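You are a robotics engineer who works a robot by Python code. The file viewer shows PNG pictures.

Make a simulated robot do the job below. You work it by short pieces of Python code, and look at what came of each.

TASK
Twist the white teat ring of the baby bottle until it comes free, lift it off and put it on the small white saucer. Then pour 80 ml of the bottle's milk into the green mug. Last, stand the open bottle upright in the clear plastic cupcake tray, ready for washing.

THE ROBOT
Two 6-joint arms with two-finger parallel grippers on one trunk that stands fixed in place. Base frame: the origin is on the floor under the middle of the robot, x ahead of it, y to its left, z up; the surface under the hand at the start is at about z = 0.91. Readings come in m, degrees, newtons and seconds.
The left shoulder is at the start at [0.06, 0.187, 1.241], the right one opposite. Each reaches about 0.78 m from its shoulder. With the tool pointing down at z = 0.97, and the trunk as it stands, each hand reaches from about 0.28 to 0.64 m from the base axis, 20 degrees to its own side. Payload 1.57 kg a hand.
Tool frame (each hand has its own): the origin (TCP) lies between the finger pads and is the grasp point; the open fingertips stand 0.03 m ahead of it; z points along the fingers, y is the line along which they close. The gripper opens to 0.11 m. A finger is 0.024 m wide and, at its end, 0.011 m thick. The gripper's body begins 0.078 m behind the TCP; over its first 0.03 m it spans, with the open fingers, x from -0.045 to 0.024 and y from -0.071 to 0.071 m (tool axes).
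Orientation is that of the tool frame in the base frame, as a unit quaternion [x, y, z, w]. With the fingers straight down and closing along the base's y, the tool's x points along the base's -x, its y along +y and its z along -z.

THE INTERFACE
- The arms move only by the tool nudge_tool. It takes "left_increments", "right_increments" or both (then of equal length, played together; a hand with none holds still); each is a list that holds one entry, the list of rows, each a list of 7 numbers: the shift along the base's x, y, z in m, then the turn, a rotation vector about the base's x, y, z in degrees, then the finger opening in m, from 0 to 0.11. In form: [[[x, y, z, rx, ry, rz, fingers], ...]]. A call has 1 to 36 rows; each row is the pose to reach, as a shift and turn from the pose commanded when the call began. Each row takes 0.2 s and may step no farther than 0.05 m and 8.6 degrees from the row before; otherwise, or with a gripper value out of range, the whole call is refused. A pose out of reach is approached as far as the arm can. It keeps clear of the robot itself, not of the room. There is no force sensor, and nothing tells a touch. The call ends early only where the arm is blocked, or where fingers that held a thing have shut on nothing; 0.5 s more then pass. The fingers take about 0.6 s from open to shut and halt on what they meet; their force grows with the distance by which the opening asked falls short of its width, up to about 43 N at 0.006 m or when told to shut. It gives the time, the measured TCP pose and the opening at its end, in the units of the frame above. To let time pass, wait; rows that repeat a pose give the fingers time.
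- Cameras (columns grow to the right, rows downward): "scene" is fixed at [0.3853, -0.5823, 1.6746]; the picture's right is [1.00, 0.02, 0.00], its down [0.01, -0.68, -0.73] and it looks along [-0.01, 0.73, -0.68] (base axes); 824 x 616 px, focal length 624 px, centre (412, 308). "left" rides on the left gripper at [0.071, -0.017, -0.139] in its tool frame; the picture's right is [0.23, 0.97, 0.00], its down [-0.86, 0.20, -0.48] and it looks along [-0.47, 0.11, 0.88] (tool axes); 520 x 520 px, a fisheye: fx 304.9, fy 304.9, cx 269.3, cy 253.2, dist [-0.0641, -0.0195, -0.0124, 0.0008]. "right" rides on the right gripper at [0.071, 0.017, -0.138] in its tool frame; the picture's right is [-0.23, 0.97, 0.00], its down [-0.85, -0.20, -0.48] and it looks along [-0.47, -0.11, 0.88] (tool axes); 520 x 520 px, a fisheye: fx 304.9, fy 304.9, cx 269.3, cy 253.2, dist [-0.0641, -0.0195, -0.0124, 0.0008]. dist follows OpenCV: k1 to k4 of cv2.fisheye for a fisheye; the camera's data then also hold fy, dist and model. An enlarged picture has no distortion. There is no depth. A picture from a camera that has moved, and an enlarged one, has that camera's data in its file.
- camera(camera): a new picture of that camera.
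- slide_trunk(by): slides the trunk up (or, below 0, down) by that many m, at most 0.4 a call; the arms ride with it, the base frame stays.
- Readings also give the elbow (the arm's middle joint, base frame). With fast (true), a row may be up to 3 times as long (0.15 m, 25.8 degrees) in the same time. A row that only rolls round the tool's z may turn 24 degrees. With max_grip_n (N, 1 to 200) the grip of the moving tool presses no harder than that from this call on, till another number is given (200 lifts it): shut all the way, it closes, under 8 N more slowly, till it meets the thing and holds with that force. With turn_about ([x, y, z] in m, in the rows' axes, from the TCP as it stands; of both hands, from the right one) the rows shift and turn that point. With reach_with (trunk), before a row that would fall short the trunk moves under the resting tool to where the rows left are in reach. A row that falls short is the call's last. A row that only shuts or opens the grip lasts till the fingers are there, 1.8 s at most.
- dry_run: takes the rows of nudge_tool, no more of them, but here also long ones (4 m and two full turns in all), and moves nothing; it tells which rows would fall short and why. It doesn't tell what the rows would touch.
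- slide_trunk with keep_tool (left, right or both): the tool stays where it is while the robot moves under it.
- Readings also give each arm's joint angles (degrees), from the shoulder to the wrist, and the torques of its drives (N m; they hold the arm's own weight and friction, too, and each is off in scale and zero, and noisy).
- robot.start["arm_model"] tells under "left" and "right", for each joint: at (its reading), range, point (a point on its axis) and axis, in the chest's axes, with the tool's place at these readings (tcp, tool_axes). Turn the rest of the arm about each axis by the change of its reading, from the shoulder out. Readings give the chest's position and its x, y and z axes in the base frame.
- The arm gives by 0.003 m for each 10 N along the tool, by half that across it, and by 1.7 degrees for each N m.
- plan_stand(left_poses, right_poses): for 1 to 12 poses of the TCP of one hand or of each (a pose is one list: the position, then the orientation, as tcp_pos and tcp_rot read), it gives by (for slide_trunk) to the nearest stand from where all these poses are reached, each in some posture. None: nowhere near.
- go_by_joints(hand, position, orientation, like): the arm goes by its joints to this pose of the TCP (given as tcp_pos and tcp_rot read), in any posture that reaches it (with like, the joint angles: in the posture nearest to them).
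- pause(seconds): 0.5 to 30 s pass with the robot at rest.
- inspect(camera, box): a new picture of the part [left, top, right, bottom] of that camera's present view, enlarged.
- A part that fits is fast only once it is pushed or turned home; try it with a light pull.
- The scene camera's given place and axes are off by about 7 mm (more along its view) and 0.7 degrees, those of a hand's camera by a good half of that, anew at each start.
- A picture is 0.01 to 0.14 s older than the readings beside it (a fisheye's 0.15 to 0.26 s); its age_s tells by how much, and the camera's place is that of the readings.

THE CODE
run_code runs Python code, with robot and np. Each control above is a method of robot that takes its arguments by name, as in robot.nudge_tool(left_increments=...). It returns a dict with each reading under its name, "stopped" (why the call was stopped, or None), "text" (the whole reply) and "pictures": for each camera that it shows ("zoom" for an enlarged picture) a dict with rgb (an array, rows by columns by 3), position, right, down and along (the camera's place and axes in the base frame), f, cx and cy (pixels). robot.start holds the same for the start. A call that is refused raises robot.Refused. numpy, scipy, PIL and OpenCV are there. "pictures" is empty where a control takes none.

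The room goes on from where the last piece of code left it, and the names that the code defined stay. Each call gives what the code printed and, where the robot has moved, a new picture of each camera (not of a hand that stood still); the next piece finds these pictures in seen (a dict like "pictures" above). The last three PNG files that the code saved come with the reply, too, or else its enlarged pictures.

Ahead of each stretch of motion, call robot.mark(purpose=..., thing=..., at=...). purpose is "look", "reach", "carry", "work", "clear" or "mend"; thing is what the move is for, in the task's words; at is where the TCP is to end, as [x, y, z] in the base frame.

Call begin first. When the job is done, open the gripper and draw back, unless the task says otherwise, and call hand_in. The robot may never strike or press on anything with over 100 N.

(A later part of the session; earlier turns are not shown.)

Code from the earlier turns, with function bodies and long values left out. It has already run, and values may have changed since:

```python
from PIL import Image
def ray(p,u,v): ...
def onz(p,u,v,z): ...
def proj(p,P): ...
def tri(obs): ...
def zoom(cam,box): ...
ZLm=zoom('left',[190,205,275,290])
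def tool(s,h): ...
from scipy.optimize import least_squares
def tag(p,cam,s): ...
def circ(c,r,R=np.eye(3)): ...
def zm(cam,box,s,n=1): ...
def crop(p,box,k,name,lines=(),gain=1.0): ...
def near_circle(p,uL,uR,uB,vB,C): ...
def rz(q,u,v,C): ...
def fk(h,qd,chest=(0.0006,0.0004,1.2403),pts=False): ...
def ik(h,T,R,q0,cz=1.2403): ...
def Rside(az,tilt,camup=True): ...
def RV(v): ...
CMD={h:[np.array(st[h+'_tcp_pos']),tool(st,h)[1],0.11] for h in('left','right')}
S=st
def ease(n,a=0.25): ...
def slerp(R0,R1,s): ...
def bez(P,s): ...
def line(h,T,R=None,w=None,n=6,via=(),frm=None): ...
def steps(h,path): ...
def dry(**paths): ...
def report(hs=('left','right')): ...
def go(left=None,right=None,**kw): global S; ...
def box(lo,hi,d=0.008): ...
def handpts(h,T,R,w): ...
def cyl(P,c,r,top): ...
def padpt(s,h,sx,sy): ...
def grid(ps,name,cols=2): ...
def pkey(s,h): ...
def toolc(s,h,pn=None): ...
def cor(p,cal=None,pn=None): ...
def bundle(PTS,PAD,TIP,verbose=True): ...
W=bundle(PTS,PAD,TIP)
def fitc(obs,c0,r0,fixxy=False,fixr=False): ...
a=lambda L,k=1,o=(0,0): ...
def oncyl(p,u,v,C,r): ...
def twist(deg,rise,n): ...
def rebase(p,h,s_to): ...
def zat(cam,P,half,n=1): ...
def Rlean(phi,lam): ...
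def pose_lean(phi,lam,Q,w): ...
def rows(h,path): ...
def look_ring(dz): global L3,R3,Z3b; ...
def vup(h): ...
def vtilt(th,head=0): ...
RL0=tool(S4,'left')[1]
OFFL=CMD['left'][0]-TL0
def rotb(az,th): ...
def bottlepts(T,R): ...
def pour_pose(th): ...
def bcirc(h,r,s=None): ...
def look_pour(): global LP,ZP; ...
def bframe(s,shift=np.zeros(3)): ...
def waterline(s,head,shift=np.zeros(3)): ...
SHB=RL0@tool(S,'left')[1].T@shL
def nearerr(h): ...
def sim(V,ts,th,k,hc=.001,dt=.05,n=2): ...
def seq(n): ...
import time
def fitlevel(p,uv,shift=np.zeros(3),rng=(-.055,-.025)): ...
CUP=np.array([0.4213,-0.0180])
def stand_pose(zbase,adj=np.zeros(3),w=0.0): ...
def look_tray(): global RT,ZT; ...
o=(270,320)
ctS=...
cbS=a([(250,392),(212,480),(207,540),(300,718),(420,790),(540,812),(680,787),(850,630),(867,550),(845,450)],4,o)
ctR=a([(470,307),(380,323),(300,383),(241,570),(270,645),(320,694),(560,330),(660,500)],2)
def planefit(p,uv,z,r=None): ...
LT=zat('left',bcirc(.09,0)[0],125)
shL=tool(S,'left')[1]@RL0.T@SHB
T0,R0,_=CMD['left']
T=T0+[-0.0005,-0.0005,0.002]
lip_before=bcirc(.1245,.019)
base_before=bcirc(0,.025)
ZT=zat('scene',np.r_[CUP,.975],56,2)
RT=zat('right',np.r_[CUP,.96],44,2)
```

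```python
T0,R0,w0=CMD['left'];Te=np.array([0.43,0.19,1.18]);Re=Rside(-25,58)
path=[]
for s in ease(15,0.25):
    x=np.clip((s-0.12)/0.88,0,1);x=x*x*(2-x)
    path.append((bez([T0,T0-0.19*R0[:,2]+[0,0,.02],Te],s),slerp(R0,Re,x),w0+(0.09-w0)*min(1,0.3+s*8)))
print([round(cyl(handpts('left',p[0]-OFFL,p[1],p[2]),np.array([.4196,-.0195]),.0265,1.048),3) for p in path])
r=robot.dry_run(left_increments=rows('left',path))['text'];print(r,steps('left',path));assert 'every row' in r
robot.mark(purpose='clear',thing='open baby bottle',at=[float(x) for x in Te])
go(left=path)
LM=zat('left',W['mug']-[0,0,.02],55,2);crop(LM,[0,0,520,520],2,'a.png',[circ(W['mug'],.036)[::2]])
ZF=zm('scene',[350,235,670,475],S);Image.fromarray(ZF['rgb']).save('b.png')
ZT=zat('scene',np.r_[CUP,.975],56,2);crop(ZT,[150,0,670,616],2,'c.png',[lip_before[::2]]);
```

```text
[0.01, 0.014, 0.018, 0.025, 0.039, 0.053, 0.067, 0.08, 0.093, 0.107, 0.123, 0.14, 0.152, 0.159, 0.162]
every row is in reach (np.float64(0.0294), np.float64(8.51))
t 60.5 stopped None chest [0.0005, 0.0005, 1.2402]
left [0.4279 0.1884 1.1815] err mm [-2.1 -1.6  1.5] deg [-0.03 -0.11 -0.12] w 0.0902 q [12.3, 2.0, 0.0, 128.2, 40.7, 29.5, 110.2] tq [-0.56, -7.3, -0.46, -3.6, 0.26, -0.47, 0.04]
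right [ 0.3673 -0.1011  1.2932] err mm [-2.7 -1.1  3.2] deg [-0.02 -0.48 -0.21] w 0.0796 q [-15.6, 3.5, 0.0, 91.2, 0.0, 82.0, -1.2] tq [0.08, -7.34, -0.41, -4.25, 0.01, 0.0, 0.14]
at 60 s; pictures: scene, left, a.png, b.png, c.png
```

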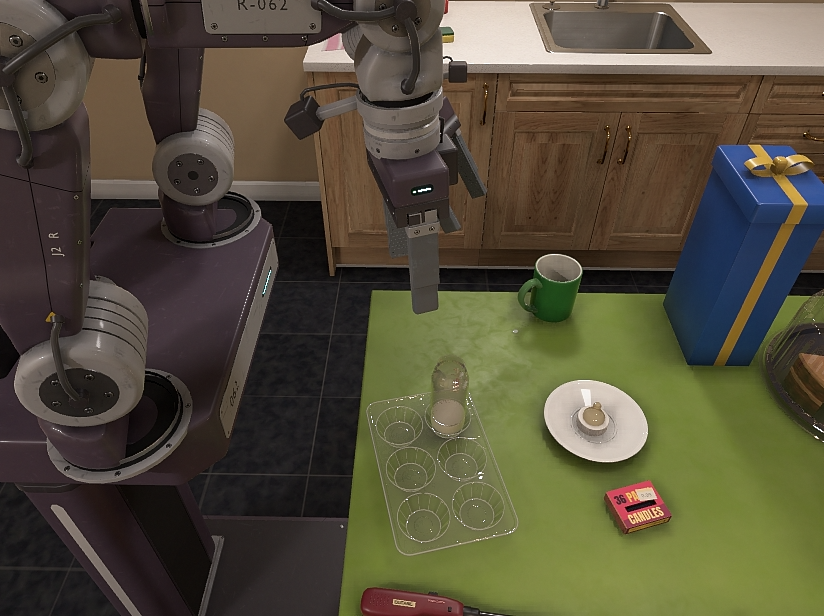

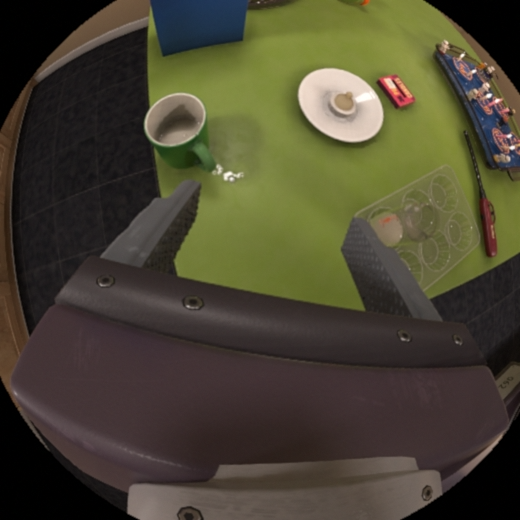

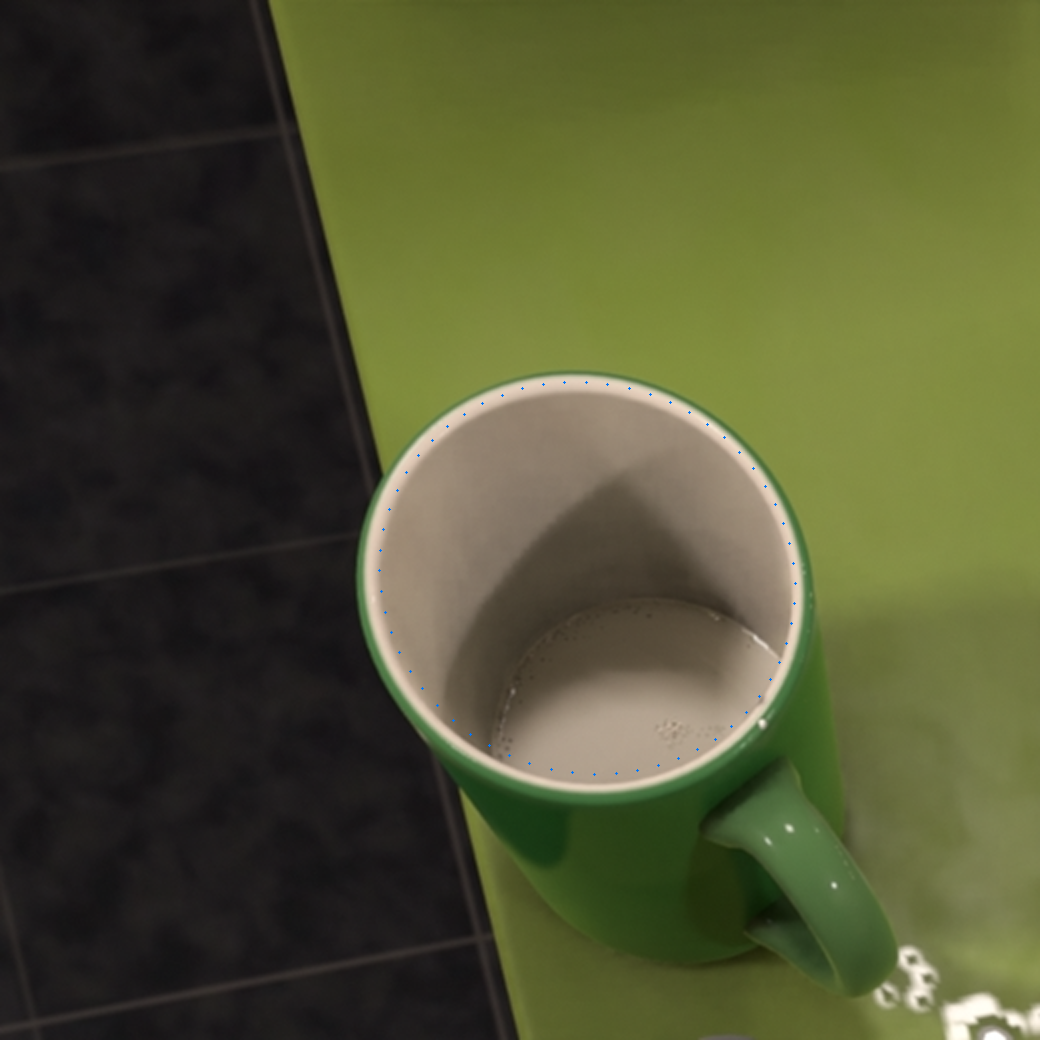

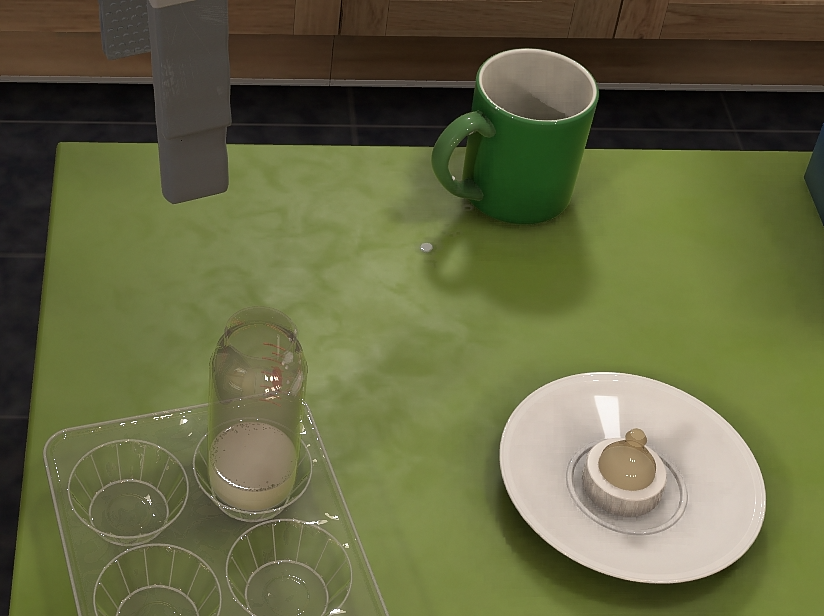

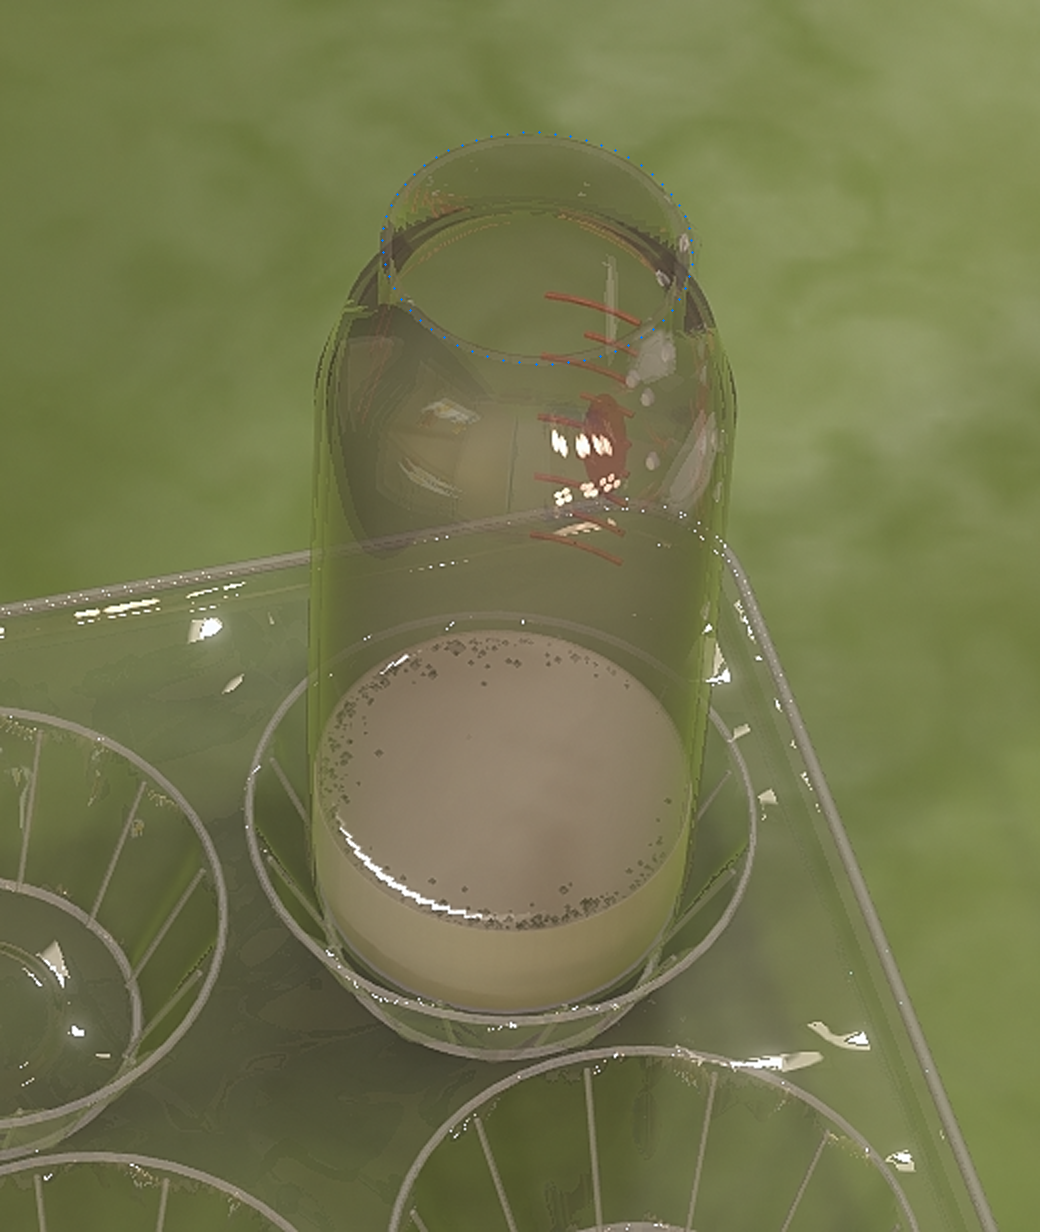

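```python
def planefit(p,uv,z,r=None,c0=W['mug'][:2]):
    P=np.array([onz(cor(p),u,v,z)[:2] for u,v in uv])
    s=least_squares(lambda x:(np.linalg.norm(P-x[:2],axis=1)-(r or x[2]))*1e3,np.r_[c0,.035]);return s.x,np.sqrt((s.fun**2).mean()).round(2)
rim=planefit(LM,a([(371,570),(395,475),(470,408),(575,383),(690,410),(770,490),(797,590),(775,690),(700,762),(595,788),(490,762),(405,680)],2),W['mug'][2]);print(rim)
uv=a([(492,745),(503,690),(535,642),(590,607),(650,597),(710,610),(760,637),(780,657)],2)
for r in(.035,.036,None):print('milk',fitc([(LM,uv)],np.r_[rim[0][:2],.937],r or .035,True,bool(r)))
rim0=planefit(ZLm,[(128,345),(160,277),(245,248),(340,283),(374,358),(340,428),(258,458),(165,423)],W['mug'][2]);print(rim0)
for r in(.035,.036):print('floor',fitc([(ZLm,np.array([(200,265),(225,294),(260,308),(295,311),(335,300)]))],np.r_[rim0[0][:2],.917],r,True,True))
crop(ZLm,[110,200,400,480],3,'a.png',gain=2.0)
Ld=zat('left',np.array([.555,.2,.912]),44);crop(Ld,[0,0,520,520],2,'b.png');
```

```text
(array([0.6093, 0.2417, 0.0372]), np.float64(0.31))
milk (array([0.6093, 0.2417, 0.9383, 0.035 ]), 0.4)
milk (array([0.6093, 0.2417, 0.9361, 0.036 ]), 0.57)
milk (array([0.6093, 0.2417, 0.9402, 0.0342]), 0.33)
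(array([0.6104, 0.2412, 0.0369]), np.float64(0.24))
floor (array([0.6104, 0.2412, 0.9163, 0.035 ]), 0.47)
floor (array([0.6104, 0.2412, 0.9144, 0.036 ]), 0.53)
at 60 s; pictures: a.png, b.png
```

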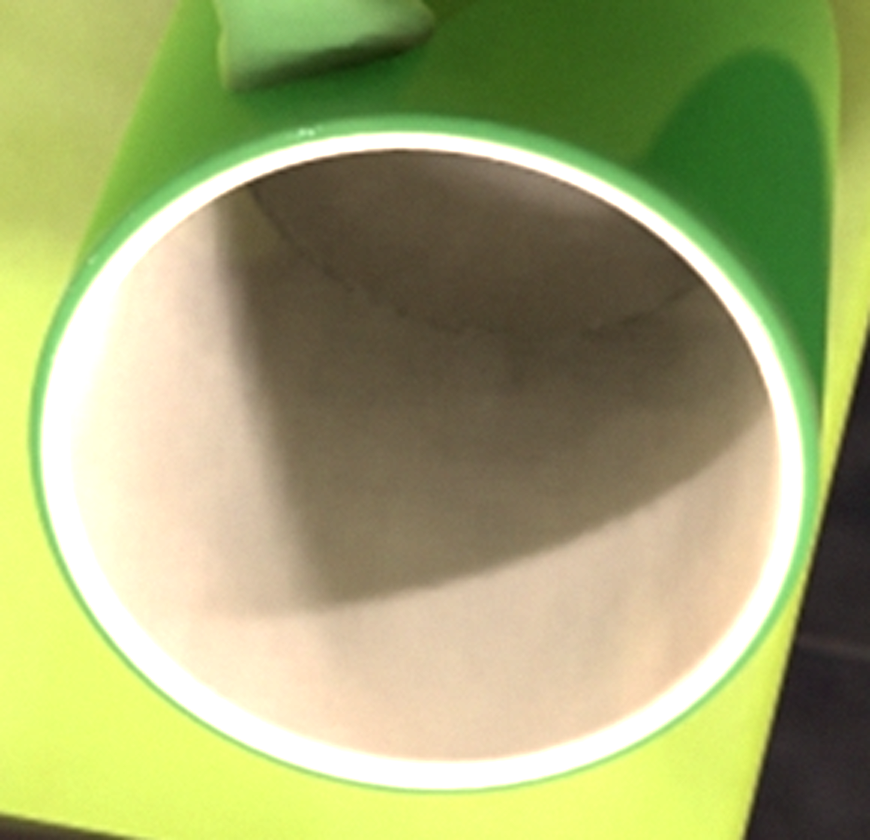

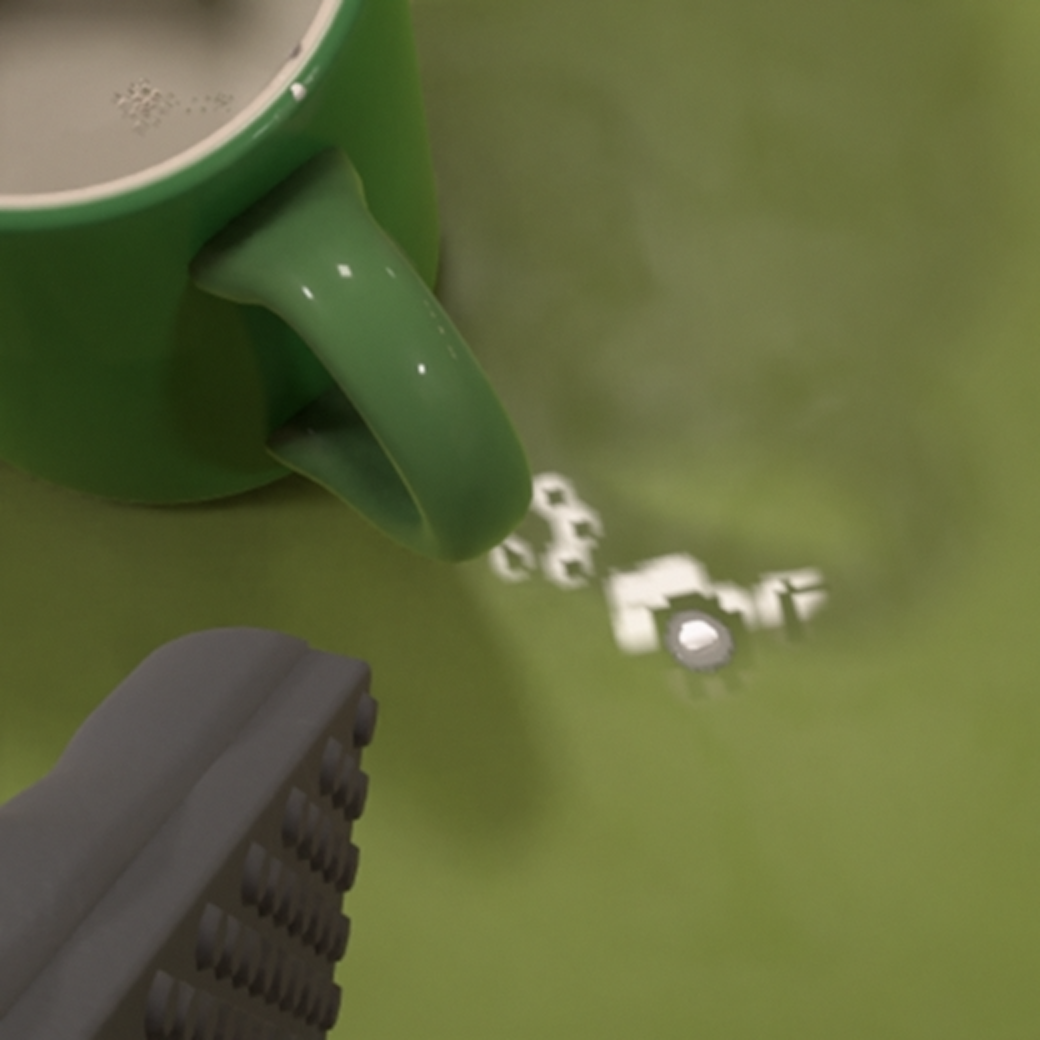

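Request:
hand_in()

```text
Handed in.
```

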